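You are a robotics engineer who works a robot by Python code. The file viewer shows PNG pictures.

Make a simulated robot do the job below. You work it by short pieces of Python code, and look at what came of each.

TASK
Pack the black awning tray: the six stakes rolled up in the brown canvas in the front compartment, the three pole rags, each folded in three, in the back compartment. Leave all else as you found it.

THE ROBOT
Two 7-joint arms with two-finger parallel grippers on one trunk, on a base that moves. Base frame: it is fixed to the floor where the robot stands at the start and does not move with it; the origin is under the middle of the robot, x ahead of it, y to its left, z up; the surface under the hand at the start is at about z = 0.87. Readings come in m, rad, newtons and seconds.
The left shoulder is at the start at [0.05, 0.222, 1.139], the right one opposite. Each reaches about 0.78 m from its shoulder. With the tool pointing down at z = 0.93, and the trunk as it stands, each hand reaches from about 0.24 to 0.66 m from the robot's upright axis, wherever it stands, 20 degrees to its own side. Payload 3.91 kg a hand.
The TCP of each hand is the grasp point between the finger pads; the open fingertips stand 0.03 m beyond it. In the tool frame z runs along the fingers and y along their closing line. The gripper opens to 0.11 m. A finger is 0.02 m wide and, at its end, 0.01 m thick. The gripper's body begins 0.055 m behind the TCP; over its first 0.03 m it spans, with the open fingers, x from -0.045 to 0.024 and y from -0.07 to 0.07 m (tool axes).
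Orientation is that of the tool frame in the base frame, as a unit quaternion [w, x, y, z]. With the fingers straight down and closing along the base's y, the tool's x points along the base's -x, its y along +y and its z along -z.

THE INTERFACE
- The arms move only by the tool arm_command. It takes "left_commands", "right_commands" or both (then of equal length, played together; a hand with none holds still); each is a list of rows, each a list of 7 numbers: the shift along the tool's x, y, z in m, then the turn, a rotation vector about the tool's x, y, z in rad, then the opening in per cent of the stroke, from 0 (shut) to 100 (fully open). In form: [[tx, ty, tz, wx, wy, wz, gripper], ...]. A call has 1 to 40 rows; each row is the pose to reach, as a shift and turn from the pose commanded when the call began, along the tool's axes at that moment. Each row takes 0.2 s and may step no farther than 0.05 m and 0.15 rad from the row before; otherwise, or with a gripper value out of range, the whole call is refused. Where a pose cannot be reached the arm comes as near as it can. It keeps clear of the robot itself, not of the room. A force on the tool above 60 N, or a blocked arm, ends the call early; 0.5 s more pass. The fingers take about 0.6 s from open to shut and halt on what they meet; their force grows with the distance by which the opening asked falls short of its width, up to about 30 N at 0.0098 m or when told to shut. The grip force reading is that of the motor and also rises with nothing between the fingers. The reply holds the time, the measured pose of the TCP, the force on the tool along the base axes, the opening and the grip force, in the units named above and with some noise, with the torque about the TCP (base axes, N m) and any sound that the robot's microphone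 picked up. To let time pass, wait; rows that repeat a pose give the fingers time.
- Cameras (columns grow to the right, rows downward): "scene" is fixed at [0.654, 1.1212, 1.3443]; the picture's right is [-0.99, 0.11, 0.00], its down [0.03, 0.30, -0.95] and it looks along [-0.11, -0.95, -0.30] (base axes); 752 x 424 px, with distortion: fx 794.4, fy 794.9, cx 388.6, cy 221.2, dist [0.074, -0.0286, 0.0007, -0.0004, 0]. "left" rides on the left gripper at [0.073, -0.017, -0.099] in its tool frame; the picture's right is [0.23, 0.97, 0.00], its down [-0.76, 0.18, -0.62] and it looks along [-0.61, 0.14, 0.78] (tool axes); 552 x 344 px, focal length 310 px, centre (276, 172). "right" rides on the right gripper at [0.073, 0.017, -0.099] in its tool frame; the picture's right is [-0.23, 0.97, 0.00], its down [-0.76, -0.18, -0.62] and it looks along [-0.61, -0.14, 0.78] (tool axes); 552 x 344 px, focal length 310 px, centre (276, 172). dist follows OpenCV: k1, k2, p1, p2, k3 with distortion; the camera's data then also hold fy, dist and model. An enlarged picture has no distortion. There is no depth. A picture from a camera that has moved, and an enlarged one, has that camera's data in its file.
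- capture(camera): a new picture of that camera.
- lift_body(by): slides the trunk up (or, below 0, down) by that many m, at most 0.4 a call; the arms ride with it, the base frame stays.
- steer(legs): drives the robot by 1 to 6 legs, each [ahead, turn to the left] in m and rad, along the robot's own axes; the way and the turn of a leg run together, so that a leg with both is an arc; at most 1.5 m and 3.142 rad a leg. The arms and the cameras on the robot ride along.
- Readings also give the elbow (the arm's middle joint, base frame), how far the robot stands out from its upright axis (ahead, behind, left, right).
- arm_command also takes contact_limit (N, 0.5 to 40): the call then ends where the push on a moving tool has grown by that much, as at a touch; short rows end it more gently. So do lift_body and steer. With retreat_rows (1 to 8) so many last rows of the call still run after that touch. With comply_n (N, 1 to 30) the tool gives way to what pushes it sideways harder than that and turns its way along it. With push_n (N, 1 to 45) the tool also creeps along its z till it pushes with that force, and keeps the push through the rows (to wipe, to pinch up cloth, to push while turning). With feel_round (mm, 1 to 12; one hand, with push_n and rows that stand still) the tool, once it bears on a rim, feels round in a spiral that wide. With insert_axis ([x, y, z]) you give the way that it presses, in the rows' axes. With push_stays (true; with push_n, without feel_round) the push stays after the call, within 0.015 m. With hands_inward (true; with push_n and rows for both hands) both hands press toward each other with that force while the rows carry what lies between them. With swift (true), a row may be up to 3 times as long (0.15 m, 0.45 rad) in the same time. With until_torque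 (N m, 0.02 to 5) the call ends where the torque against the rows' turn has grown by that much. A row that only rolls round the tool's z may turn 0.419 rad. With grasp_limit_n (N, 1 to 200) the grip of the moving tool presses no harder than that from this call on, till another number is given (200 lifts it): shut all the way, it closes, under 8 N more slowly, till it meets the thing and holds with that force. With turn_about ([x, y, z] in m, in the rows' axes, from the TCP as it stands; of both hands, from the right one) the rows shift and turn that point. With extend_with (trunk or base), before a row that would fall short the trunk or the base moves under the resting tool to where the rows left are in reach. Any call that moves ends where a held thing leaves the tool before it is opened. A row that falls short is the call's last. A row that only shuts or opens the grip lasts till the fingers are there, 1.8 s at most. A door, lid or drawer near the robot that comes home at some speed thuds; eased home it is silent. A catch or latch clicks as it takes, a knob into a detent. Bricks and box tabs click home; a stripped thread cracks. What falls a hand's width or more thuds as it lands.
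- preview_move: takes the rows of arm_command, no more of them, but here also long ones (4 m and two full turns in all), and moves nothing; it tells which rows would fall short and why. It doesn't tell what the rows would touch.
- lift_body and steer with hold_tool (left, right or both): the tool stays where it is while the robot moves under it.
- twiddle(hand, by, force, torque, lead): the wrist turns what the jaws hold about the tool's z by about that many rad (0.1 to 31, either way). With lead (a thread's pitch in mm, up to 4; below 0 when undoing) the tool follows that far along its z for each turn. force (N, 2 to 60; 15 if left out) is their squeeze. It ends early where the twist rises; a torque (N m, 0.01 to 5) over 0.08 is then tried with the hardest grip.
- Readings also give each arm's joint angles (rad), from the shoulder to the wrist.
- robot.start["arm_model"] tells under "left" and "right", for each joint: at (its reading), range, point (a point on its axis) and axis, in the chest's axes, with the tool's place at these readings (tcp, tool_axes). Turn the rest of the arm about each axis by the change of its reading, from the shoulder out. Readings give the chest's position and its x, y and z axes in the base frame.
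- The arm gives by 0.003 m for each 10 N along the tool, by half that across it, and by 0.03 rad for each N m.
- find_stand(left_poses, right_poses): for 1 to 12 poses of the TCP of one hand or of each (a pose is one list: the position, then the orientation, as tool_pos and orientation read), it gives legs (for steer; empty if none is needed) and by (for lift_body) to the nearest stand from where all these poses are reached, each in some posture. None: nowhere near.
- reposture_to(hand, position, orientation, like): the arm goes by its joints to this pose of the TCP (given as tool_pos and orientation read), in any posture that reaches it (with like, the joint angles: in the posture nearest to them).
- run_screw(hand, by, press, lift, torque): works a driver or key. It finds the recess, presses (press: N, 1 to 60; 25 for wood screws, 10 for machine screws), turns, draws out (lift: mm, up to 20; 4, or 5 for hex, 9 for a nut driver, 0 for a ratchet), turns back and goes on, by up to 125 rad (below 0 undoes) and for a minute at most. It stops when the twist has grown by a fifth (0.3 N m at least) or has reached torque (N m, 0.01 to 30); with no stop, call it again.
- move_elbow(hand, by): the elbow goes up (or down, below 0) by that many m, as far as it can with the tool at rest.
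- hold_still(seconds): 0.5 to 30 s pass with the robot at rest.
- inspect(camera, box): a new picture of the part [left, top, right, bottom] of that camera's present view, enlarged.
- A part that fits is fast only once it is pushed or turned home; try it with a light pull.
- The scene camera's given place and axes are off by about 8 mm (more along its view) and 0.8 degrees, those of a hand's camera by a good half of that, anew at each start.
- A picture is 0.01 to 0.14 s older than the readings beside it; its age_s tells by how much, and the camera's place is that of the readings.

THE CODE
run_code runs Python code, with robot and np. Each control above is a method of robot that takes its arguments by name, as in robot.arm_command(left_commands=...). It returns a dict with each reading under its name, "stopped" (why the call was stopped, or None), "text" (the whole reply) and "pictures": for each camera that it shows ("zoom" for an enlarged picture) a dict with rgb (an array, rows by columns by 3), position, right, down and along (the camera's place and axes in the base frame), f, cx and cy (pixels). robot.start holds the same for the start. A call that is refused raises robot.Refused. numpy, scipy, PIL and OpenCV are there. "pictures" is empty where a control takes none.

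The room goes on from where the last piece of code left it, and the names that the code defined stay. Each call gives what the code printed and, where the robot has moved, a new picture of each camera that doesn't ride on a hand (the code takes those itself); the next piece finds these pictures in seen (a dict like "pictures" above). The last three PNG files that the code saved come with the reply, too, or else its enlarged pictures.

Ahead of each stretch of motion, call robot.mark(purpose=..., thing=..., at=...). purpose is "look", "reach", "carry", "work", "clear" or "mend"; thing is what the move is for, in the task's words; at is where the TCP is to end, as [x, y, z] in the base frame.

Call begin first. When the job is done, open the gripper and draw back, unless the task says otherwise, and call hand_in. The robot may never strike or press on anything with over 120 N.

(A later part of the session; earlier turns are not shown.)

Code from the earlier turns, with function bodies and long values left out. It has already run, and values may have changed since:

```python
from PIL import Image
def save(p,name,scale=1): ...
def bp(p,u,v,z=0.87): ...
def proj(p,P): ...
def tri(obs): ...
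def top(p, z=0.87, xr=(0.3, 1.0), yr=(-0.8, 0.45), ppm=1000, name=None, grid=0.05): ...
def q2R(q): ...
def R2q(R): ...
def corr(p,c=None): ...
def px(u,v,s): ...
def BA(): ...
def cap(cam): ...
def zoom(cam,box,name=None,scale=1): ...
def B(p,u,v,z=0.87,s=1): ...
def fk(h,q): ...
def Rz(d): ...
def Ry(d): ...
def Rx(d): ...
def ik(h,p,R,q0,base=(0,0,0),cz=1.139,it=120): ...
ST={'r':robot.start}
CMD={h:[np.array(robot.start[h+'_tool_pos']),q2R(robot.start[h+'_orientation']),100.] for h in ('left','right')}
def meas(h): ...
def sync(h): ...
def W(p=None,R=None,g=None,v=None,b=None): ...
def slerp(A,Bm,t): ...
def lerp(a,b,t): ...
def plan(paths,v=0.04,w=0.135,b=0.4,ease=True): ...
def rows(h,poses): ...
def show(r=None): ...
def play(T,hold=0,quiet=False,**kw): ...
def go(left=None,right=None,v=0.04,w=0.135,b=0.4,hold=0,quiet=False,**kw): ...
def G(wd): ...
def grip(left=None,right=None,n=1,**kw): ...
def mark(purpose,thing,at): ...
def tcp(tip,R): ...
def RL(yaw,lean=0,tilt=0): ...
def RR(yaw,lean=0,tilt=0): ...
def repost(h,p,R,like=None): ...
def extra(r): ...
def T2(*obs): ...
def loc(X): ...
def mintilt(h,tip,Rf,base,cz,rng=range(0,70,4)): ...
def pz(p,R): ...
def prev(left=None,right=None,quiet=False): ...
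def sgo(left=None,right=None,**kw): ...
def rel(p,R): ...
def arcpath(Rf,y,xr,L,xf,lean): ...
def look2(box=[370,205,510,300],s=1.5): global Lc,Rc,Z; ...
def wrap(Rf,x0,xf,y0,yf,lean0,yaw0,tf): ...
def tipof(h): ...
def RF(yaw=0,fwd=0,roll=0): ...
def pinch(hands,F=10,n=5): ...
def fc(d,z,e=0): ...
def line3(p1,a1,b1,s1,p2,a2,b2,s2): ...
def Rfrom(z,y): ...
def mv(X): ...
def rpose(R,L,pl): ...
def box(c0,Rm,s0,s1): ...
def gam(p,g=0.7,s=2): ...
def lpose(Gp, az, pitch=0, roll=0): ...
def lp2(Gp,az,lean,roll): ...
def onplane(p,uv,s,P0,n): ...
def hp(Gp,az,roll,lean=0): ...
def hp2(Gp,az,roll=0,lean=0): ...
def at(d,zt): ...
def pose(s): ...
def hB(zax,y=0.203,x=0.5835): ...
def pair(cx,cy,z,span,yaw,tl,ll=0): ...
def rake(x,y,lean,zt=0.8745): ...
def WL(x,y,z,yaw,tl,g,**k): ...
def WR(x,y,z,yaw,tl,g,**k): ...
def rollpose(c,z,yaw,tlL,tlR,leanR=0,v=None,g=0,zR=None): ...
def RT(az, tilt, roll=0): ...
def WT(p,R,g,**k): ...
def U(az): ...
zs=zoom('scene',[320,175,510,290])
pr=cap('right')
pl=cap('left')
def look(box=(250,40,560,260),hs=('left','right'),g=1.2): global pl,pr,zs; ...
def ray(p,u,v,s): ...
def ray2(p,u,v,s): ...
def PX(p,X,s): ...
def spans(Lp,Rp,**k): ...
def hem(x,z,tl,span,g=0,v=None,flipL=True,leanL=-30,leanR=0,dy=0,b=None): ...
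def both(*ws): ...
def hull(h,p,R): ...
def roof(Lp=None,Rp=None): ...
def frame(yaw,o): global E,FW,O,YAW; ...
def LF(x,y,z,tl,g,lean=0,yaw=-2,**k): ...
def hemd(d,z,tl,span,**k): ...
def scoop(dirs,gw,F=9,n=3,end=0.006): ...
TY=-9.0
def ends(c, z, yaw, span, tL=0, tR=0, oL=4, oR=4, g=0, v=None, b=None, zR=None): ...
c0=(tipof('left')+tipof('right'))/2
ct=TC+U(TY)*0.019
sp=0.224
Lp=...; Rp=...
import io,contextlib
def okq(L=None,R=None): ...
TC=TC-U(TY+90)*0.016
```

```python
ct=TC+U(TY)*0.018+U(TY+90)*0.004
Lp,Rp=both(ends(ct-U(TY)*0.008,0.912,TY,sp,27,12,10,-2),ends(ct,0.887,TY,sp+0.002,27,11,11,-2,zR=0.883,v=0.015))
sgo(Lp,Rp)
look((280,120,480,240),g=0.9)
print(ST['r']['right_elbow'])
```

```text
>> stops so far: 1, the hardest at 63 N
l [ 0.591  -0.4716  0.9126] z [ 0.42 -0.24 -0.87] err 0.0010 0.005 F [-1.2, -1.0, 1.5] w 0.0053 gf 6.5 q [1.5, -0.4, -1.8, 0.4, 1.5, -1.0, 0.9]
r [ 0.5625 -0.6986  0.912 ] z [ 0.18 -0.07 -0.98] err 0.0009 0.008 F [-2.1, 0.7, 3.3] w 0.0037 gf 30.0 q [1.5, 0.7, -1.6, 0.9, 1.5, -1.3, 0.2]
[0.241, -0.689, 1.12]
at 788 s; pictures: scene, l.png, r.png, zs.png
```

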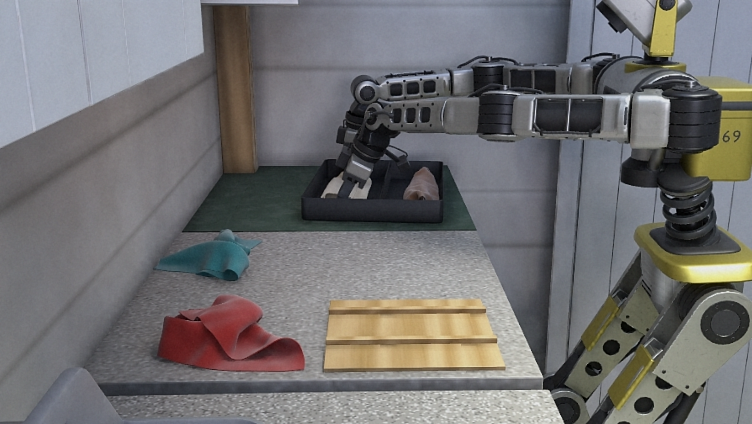

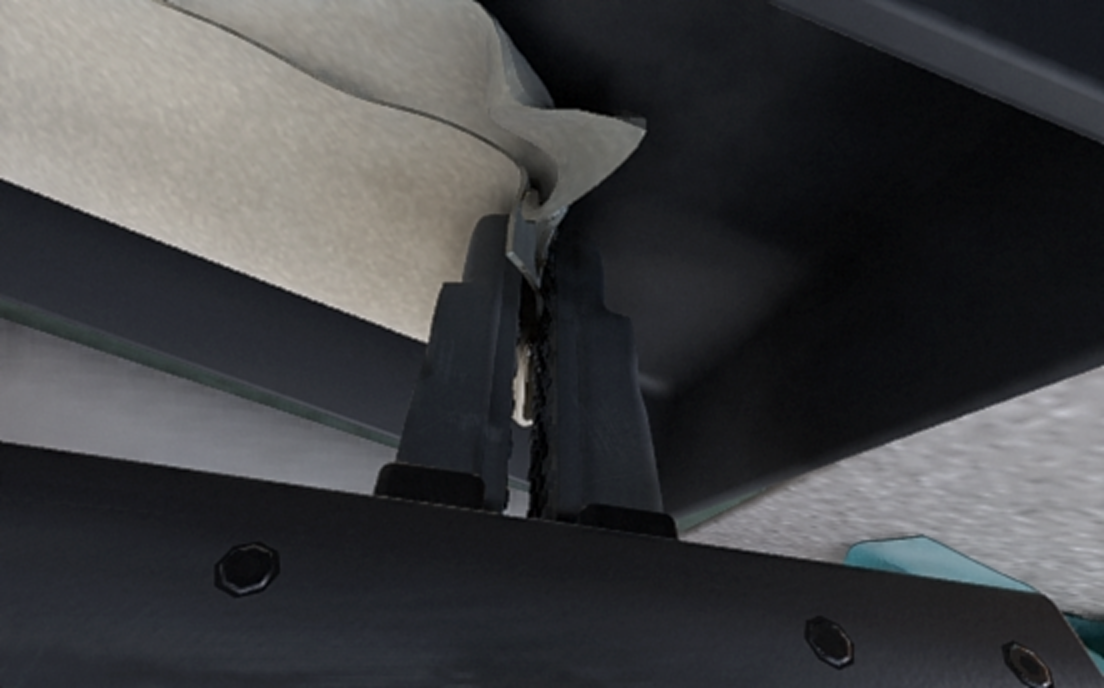

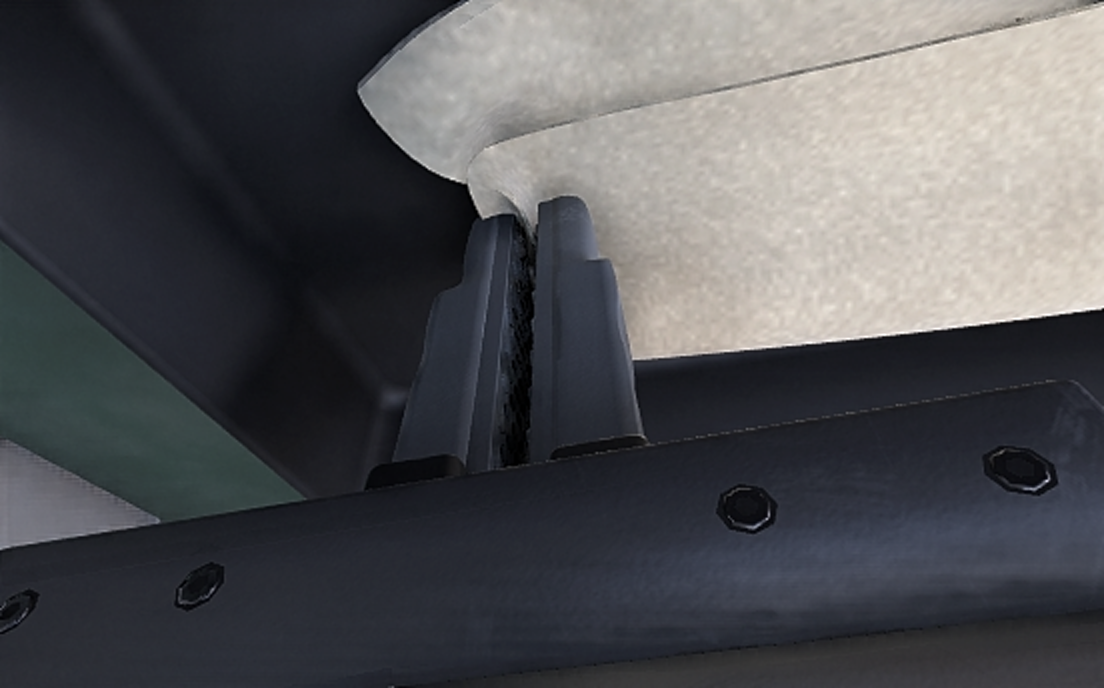

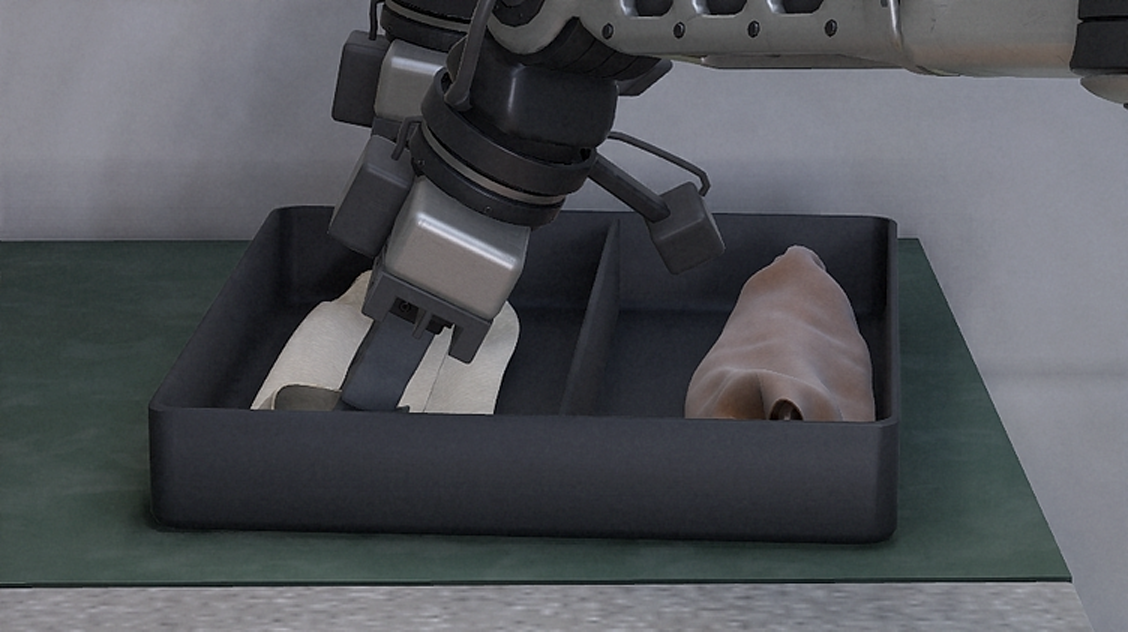

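```python
mark('clear','white pole rag, folded',ends(ct,0.97,TY,0.26,27,11,11,-2)[1]['p'])
Lp,Rp=both(ends(ct,0.889,TY,0.236,27,11,10,-2,zR=0.885,g=G(0.016),v=0.012,b=0.2),
           ends(ct,0.887,TY,0.264,27,11,8,-2,zR=0.883,g=G(0.016),v=0.015,b=0.1),
           ends(ct-U(TY)*0.012,0.965,TY,0.256,27,11,9,-2,g=G(0.02)))
sgo(Lp,Rp)
look((280,120,480,240),g=0.9)
```

```text
>> stops so far: 1, the hardest at 63 N
l [ 0.5817 -0.4557  0.9906] z [ 0.42 -0.21 -0.88] err 0.0011 0.006 F [-1.7, 0.7, -0.5] w 0.0192 gf 0.1 q [1.7, -0.3, -1.8, 0.7, 1.6, -1.1, 1.0]
r [ 0.5488 -0.7116  0.9935] z [ 0.18 -0.07 -0.98] err 0.0012 0.006 F [-1.4, -1.5, -0.6] w 0.0187 gf 0.1 q [1.7, 0.8, -1.6, 1.0, 1.5, -1.5, 0.2]
at 789 s; pictures: scene, l.png, r.png, zs.png
```

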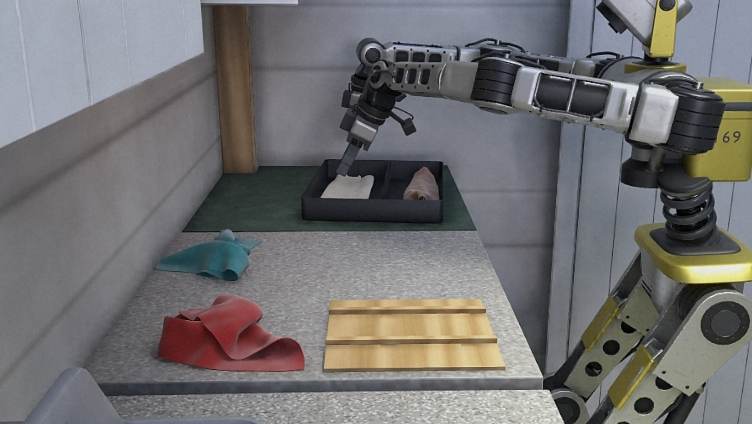

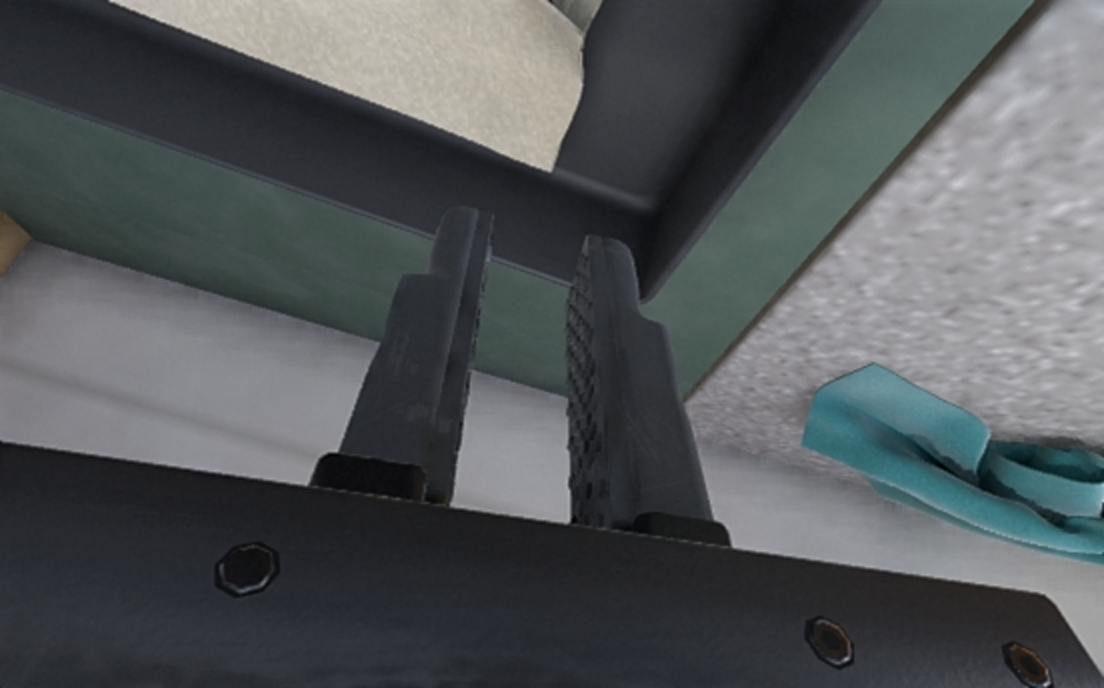

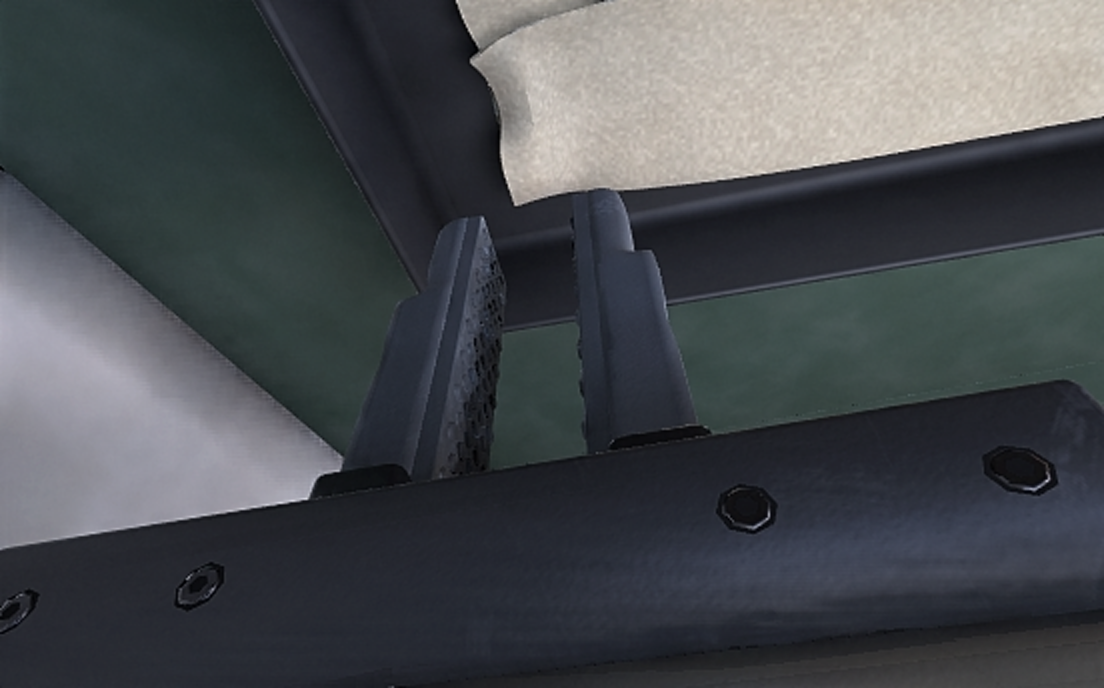

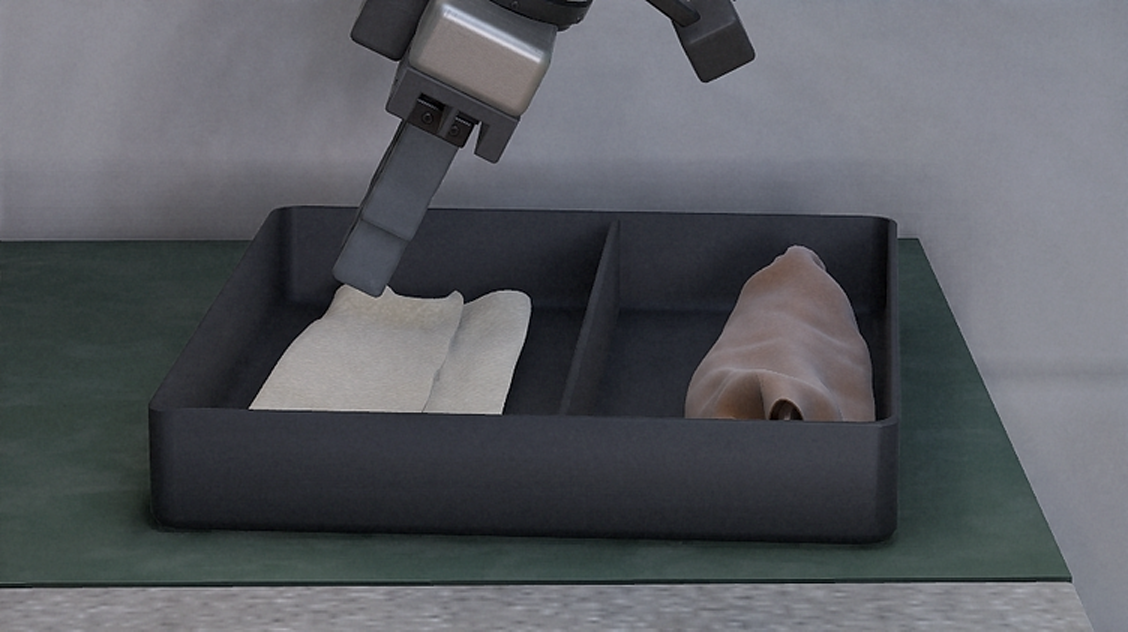

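```python
z3=zoom('left',[385,165,552,290]); Image.fromarray(gam(z3,1.0,2)).save('z3.png')
z2=zoom('scene',[150,220,275,290]); Image.fromarray(gam(z2,0.9,1.5)).save('z2.png')
im=top(corr(z3),0.872,(0.72,0.92),(-0.36,-0.12),3500,None,0.02); Image.fromarray(im).save('t.png')
print(z3['rgb'].shape)
```

```text
(344, 552, 3)
at 789 s; pictures: z3.png, z2.png, t.png
```

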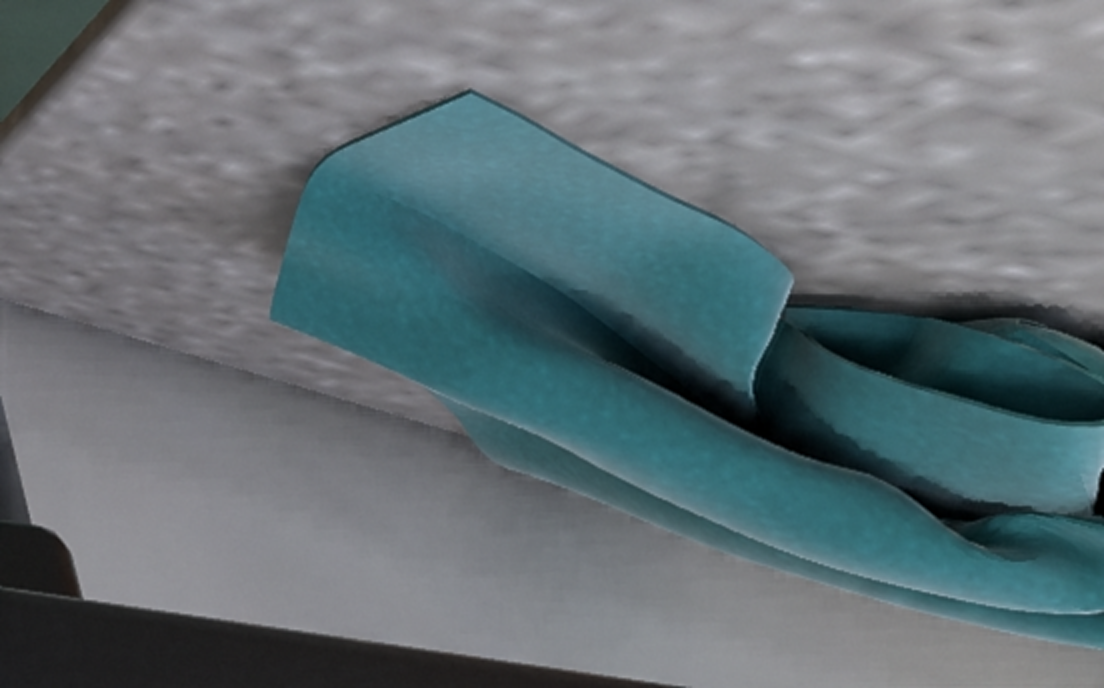

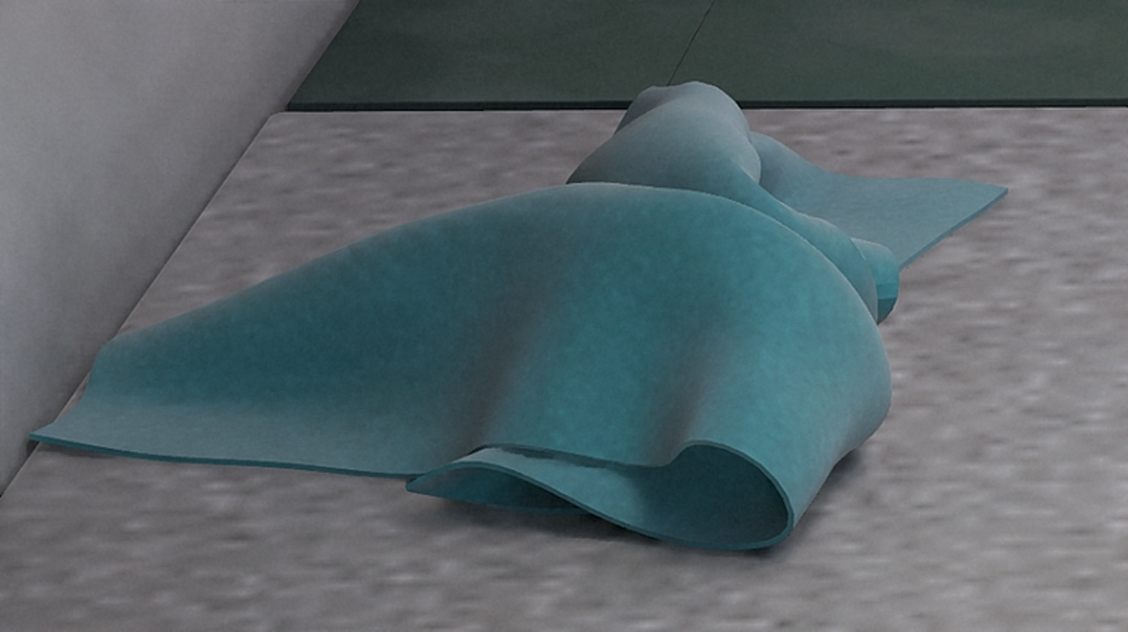

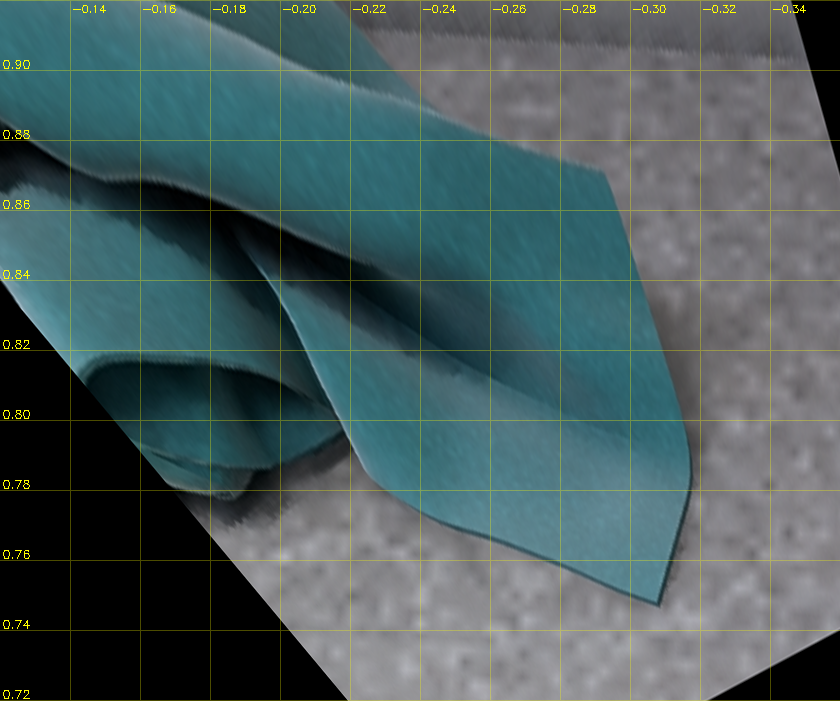

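```python
K=np.array([0.748,-0.308,0.872]); print(T2((z3,470,91,2),(z2,1007,188,1.5)))
a1=-15; tt=44; gw=0.032
def slant(K,a1,tt,gw,side=1,z=0.872,din=0.013,roll=1.0,g=None,**k):
    # contact edge din along hem a1 from the corner; cloth lies on the side a1+90*side
    c=K+U(a1)*(din+0.01*np.cos(np.radians(tt)))+U(a1+90*side)*(gw/2-0.003); c[2]=z+0.01*np.sin(np.radians(tt))
    return WL(*c,a1+90,-roll*side,G(gw) if g is None else g,lean=tt,**k)
hov=slant(K-U(a1)*0.012,a1,tt,gw,z=0.90); fin=slant(K,a1,tt,gw,z=0.8725,v=0.02)
Lp=[WL(0.65,-0.36,0.975,78,3,G(gw),lean=34),hov]
Rp=[WR(0.50,-0.58,1.01,-75,0,G(0.03),lean=18),WR(0.46,-0.45,1.03,-50,0,G(0.04),lean=30)]
print(okq(Lp+[fin],Rp+[W()])); roof(Lp+[fin],Rp+[W()])
P=hull('left',fin['p'],fin['R']); print(np.round(P[P[:,2]<0.92],3))
```

```text
(array([ 0.749 , -0.3063,  0.8694]), array([0.0015, 0.0015]))
False
left max x above 1.275: 0.000  max z beyond 0.55: 1.200  min z of body 0.896
right max x above 1.275: 0.419  max z beyond 0.55: 1.186  min z of body 1.047
[[ 0.62  -0.299  0.896]
 [ 0.63  -0.26   0.897]]
at 789 s; pictures: scene
```

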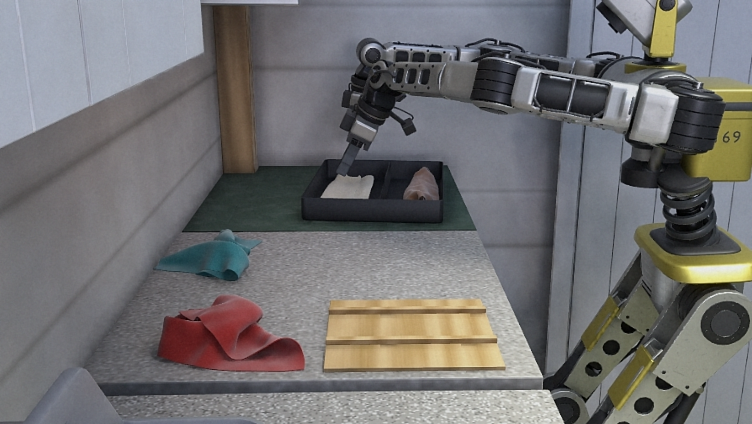

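```python
prev(Lp+[fin],Rp+[W()])
for tt_ in (46,48,50,52,54):
    f_=slant(K,a1,tt_,gw,z=0.8725); P=hull('left',f_['p'],f_['R'])
    print(tt_,okq([Lp[0],f_]),round(P[:,2].min(),3))
```

```text
left hand would fall short: row 3 (row 3: the arm is stretched; short by 0.017 m and 0.0 rad; no clear posture reaches the last pose from here; it does with the base 0.1 m ahead and 0.0 to the left; with extend_with the robot looks for a place from which the rows are in reach)
46 False 0.891
48 True 0.886
50 True 0.882
52 True 0.877
54 True 0.872
at 789 s; pictures: scene
```

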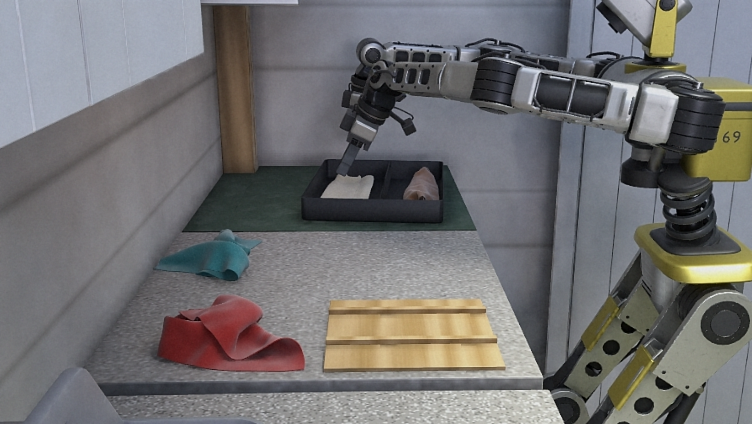

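```python
tt=51
hov=slant(K-U(a1)*0.012,a1,tt,gw,z=0.897)
Lp=[WL(0.655,-0.36,0.975,78,3,G(gw),lean=37),hov]
mark('reach','teal pole rag',slant(K,a1,tt,gw)['p'])
sgo(Lp,Rp)
look((150,170,400,300),g=0.9)
print(ST['r']['right_elbow'])
```

```text
>> stops so far: 1, the hardest at 63 N
l [ 0.7364 -0.2913  0.9218] z [ 0.75 -0.19 -0.63] err 0.0020 0.003 F [-5.4, 0.4, 2.8] w 0.0333 gf 0.0 q [1.6, 0.0, -2.0, 0.7, 1.2, -0.6, 0.9]
r [ 0.4482 -0.4587  1.0554] z [ 0.38  0.32 -0.87] err 0.0011 0.005 F [0.2, -1.2, 0.4] w 0.0387 gf 0.1 q [1.7, 0.9, -1.4, 1.9, 1.6, -1.3, 0.2]
[0.19, -0.732, 1.161]
at 791 s; pictures: scene, l.png, r.png, zs.png
```

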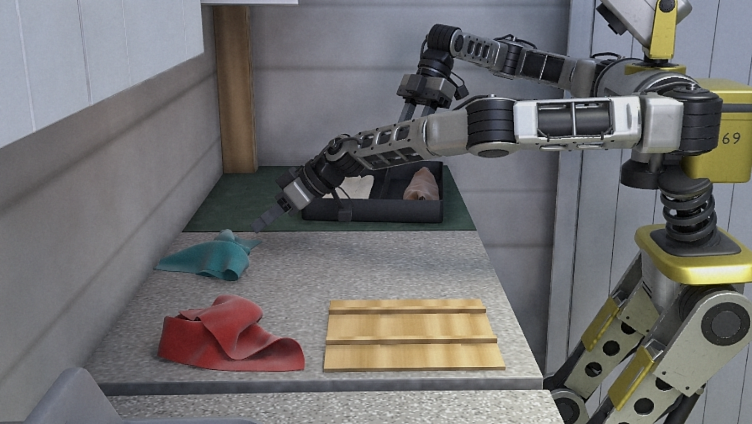

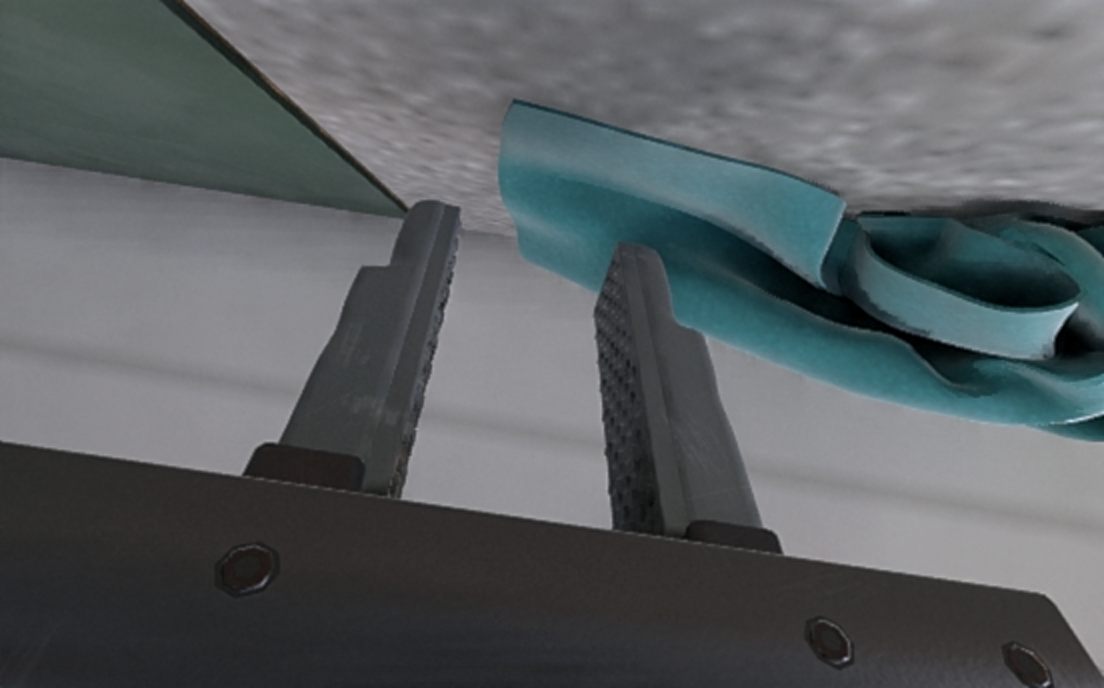

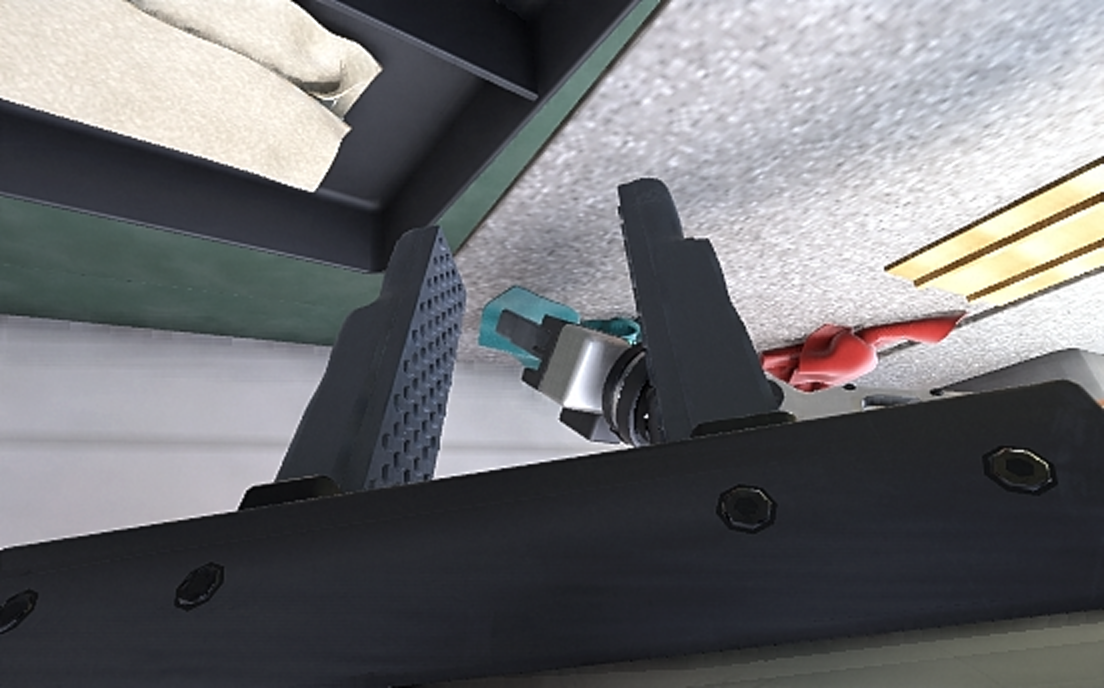

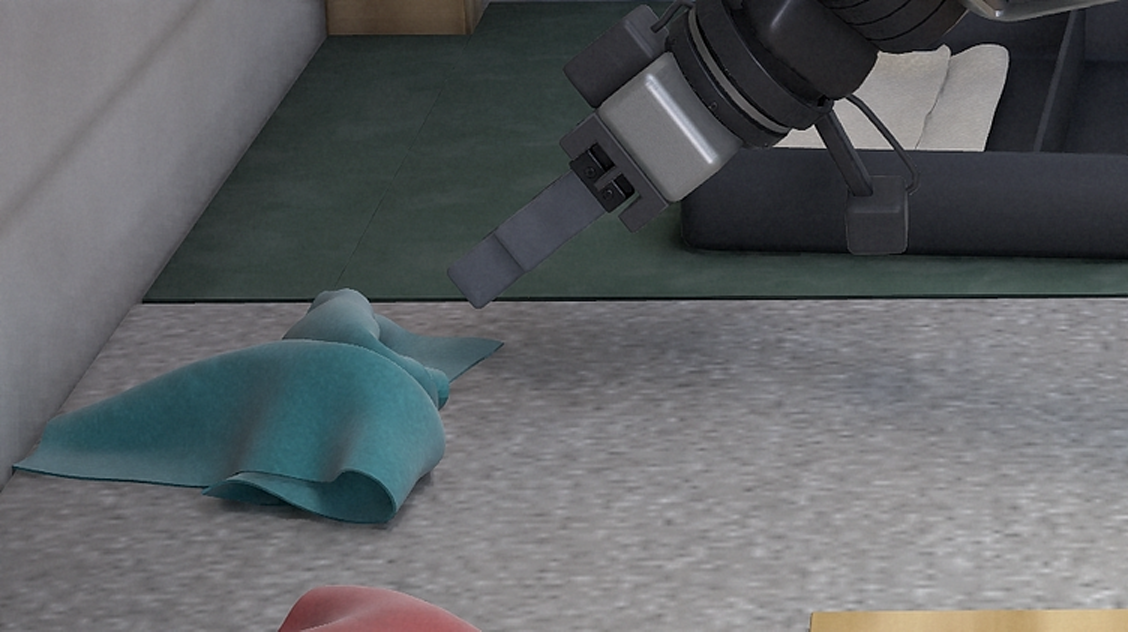

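```python
X=T2((pl,513,100,2),(zs,503,343,1.5)); print(X,T2((pl,513,100,2),(zs,503,343,1.5),(pr,515,287,2)),B(pl,513,100,0.872,2),B(pl,502,130,0.872,2),B(pl,499,160,0.873,2))
o,d=ray2(pl,513,100,2); K=o+d*(0.749-o[0])/d[0]; print(K); K[2]=0.872
fin=slant(K,a1,tt,gw,z=0.8725,v=0.015)
sgo([slant(K,a1,tt,gw,z=0.882,v=0.02),fin])
look((200,190,340,280),('left',),g=0.9)
```

```text
(array([ 0.7488, -0.3047,  0.8702]), array([0.0021, 0.0021])) (array([ 0.7486, -0.3046,  0.8701]), array([0.0023, 0.0019, 0.0004])) [ 0.7497 -0.3054  0.872 ] [ 0.7682 -0.3114  0.872 ] [ 0.7888 -0.316   0.873 ]
[ 0.749      -0.30523101  0.8722982 ]
>> stops so far: 1, the hardest at 63 N
l [ 0.7488 -0.2921  0.8977] z [ 0.75 -0.19 -0.63] err 0.0015 0.002 F [-0.7, -0.2, 3.7] w 0.0333 gf 0.0 q [1.4, -0.1, -2.0, 0.4, 1.3, -0.5, 0.7]
r [ 0.4488 -0.4595  1.0552] z [ 0.38  0.32 -0.87] err 0.0008 0.006 F [-0.6, -1.4, 0.1] w 0.0387 gf 0.0 q [1.7, 0.9, -1.4, 1.9, 1.6, -1.3, 0.2]
at 792 s; pictures: scene, l.png, zs.png
```

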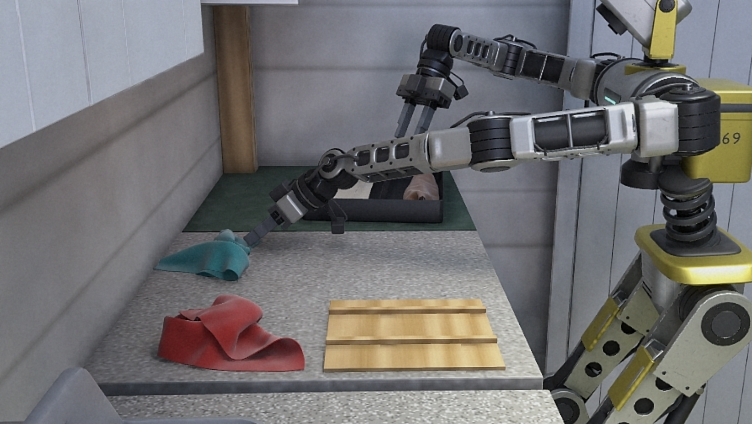

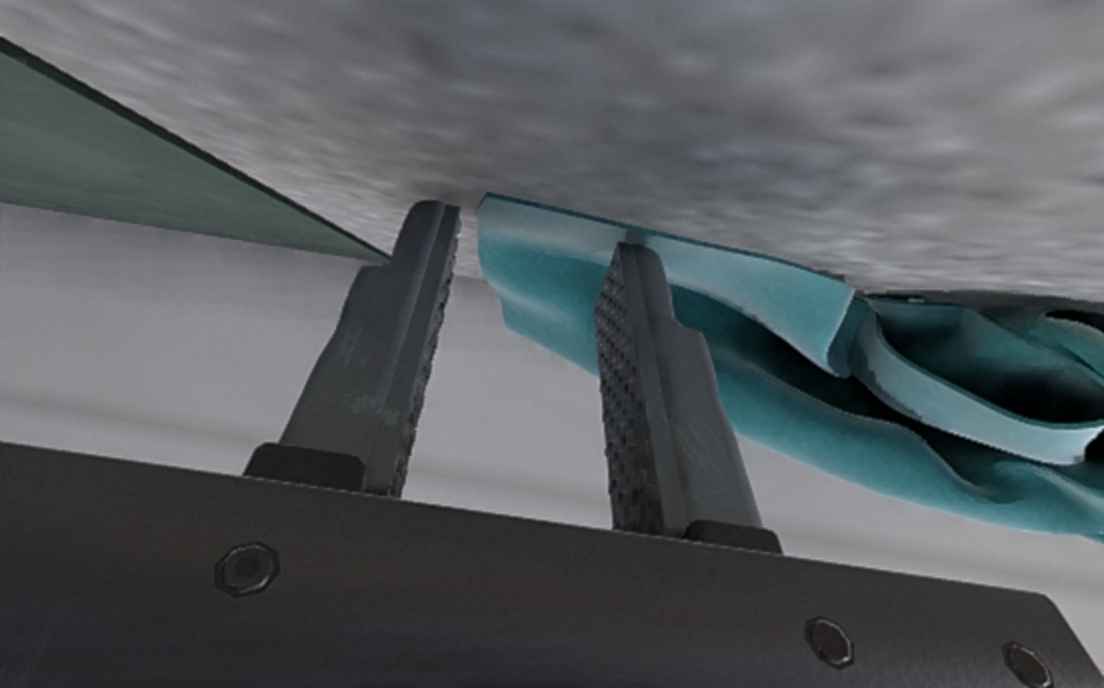

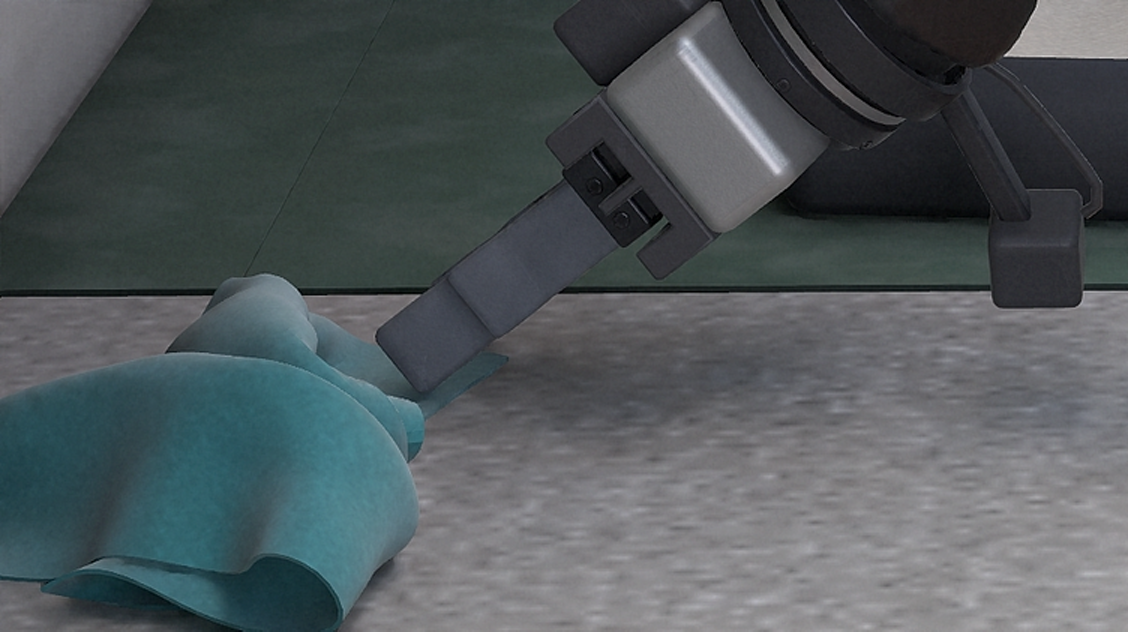

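```python
def scoopv(h,dv,gw,F=10,n=4,end=0.003):
    p,R,g=CMD[h]; L=[(p,R,g)]*n
    for w_ in np.linspace(gw,0.013,3)[1:]: L.append((p+dv*(gw-w_)/2,R,G(w_)))
    L+=[(p+dv*(gw-end)/2,R,0)]*2
    r=play({h:L},push_n=F,insert_axis=[float(x) for x in R.T@np.array([0,0,-1.])],quiet=True)
    sync(h); show(r); return r
scoopv('left',U(a1+90),gw)
look((200,190,340,280),('left',),g=0.9)
```

```text
>> stops so far: 1, the hardest at 63 N
l [ 0.7528 -0.2803  0.8972] z [ 0.76 -0.19 -0.63] err 0.0000 0.000 F [-3.8, -1.5, 9.9] w 0.003 gf 4.9 q [1.4, -0.0, -1.9, 0.4, 1.3, -0.5, 0.7]
r [ 0.448  -0.4596  1.0555] z [ 0.38  0.32 -0.87] err 0.0007 0.004 F [-0.8, -1.3, 0.3] w 0.0387 gf 0.0 q [1.7, 0.9, -1.4, 1.9, 1.6, -1.3, 0.2]
at 794 s; pictures: scene, l.png, zs.png
```

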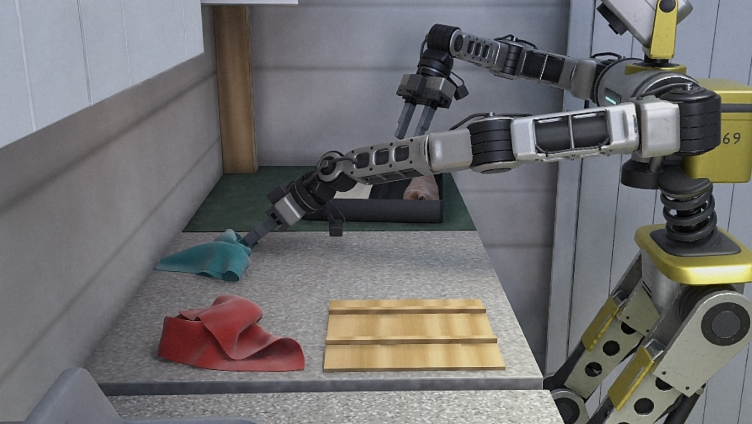

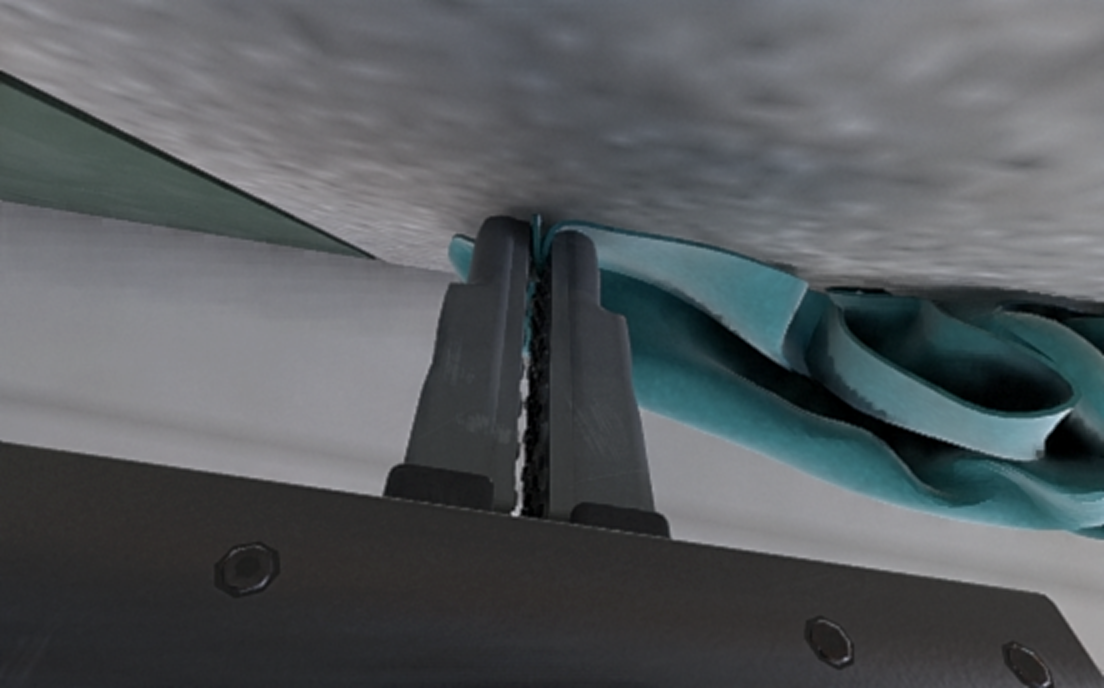

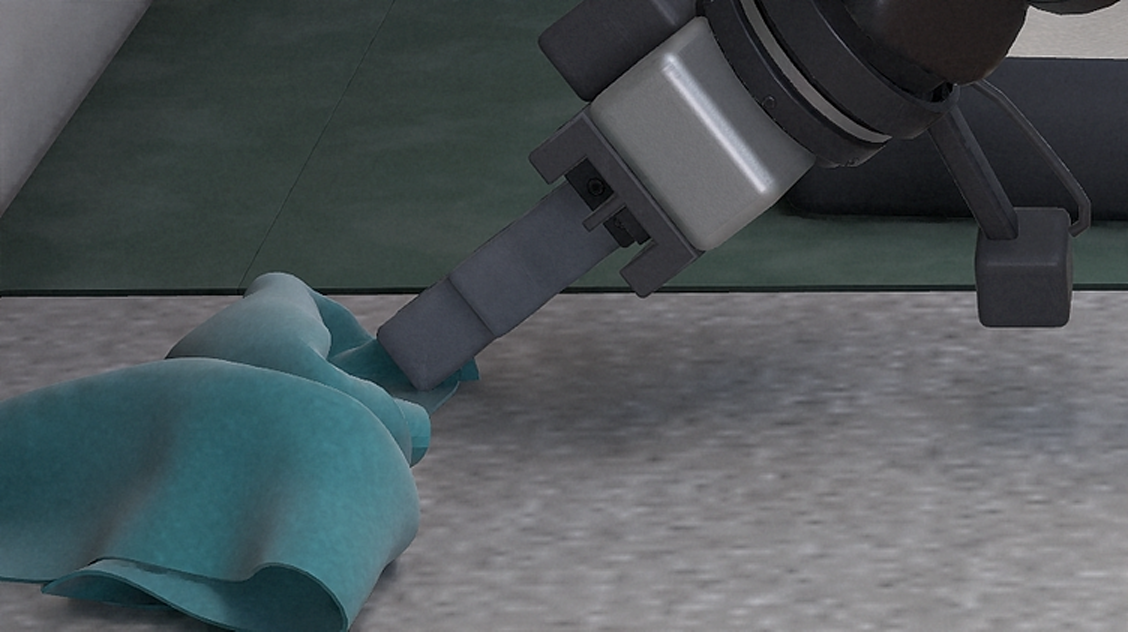

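```python
Lp=[WL(0.755,-0.275,0.91,75,0,0,lean=50,v=0.025),WL(0.64,-0.20,1.04,76,0,0,lean=42),WL(0.54,-0.15,1.15,80,0,0,lean=32),WL(0.53,-0.145,1.205,80,0,0,lean=28)]
Rp=[W(),WR(0.45,-0.40,1.025,-45,0,G(0.04),lean=38),WR(0.44,-0.33,1.02,-40,0,G(0.04),lean=50),WR(0.435,-0.30,1.01,-40,0,G(0.04),lean=56)]
roof(Lp,Rp)
T=plan({'left':Lp}); print('max wrist z',max((p-0.19*R[:,2])[2] for p,R,g in T['left']))
mark('carry','teal pole rag',Lp[-1]['p'])
sgo(Lp,Rp,v=0.035)
sync('left')
look((230,40,530,290),g=0.9)
```

```text
left max x above 1.275: 0.554  max z beyond 0.55: 1.317  min z of body 0.888
right max x above 1.275: 0.376  max z beyond 0.55: 0.000  min z of body 0.997
max wrist z 1.3992484704289638
>> stops so far: 1, the hardest at 63 N
l [ 0.5168 -0.1413  1.2281] z [ 0.46 -0.08 -0.89] err 0.0037 0.008 F [-2.1, 0.5, 0.1] w 0.0027 gf 3.8 q [2.4, 0.7, -1.8, 1.5, 1.8, -1.5, 0.8]
r [ 0.4187 -0.3184  1.0267] z [ 0.53  0.63 -0.56] err 0.0007 0.004 F [-0.6, -3.5, 2.9] w 0.0387 gf 0.1 q [1.4, 0.8, -1.4, 2.2, 1.0, -0.8, 0.6]
at 801 s; pictures: scene, l.png, r.png, zs.png
```

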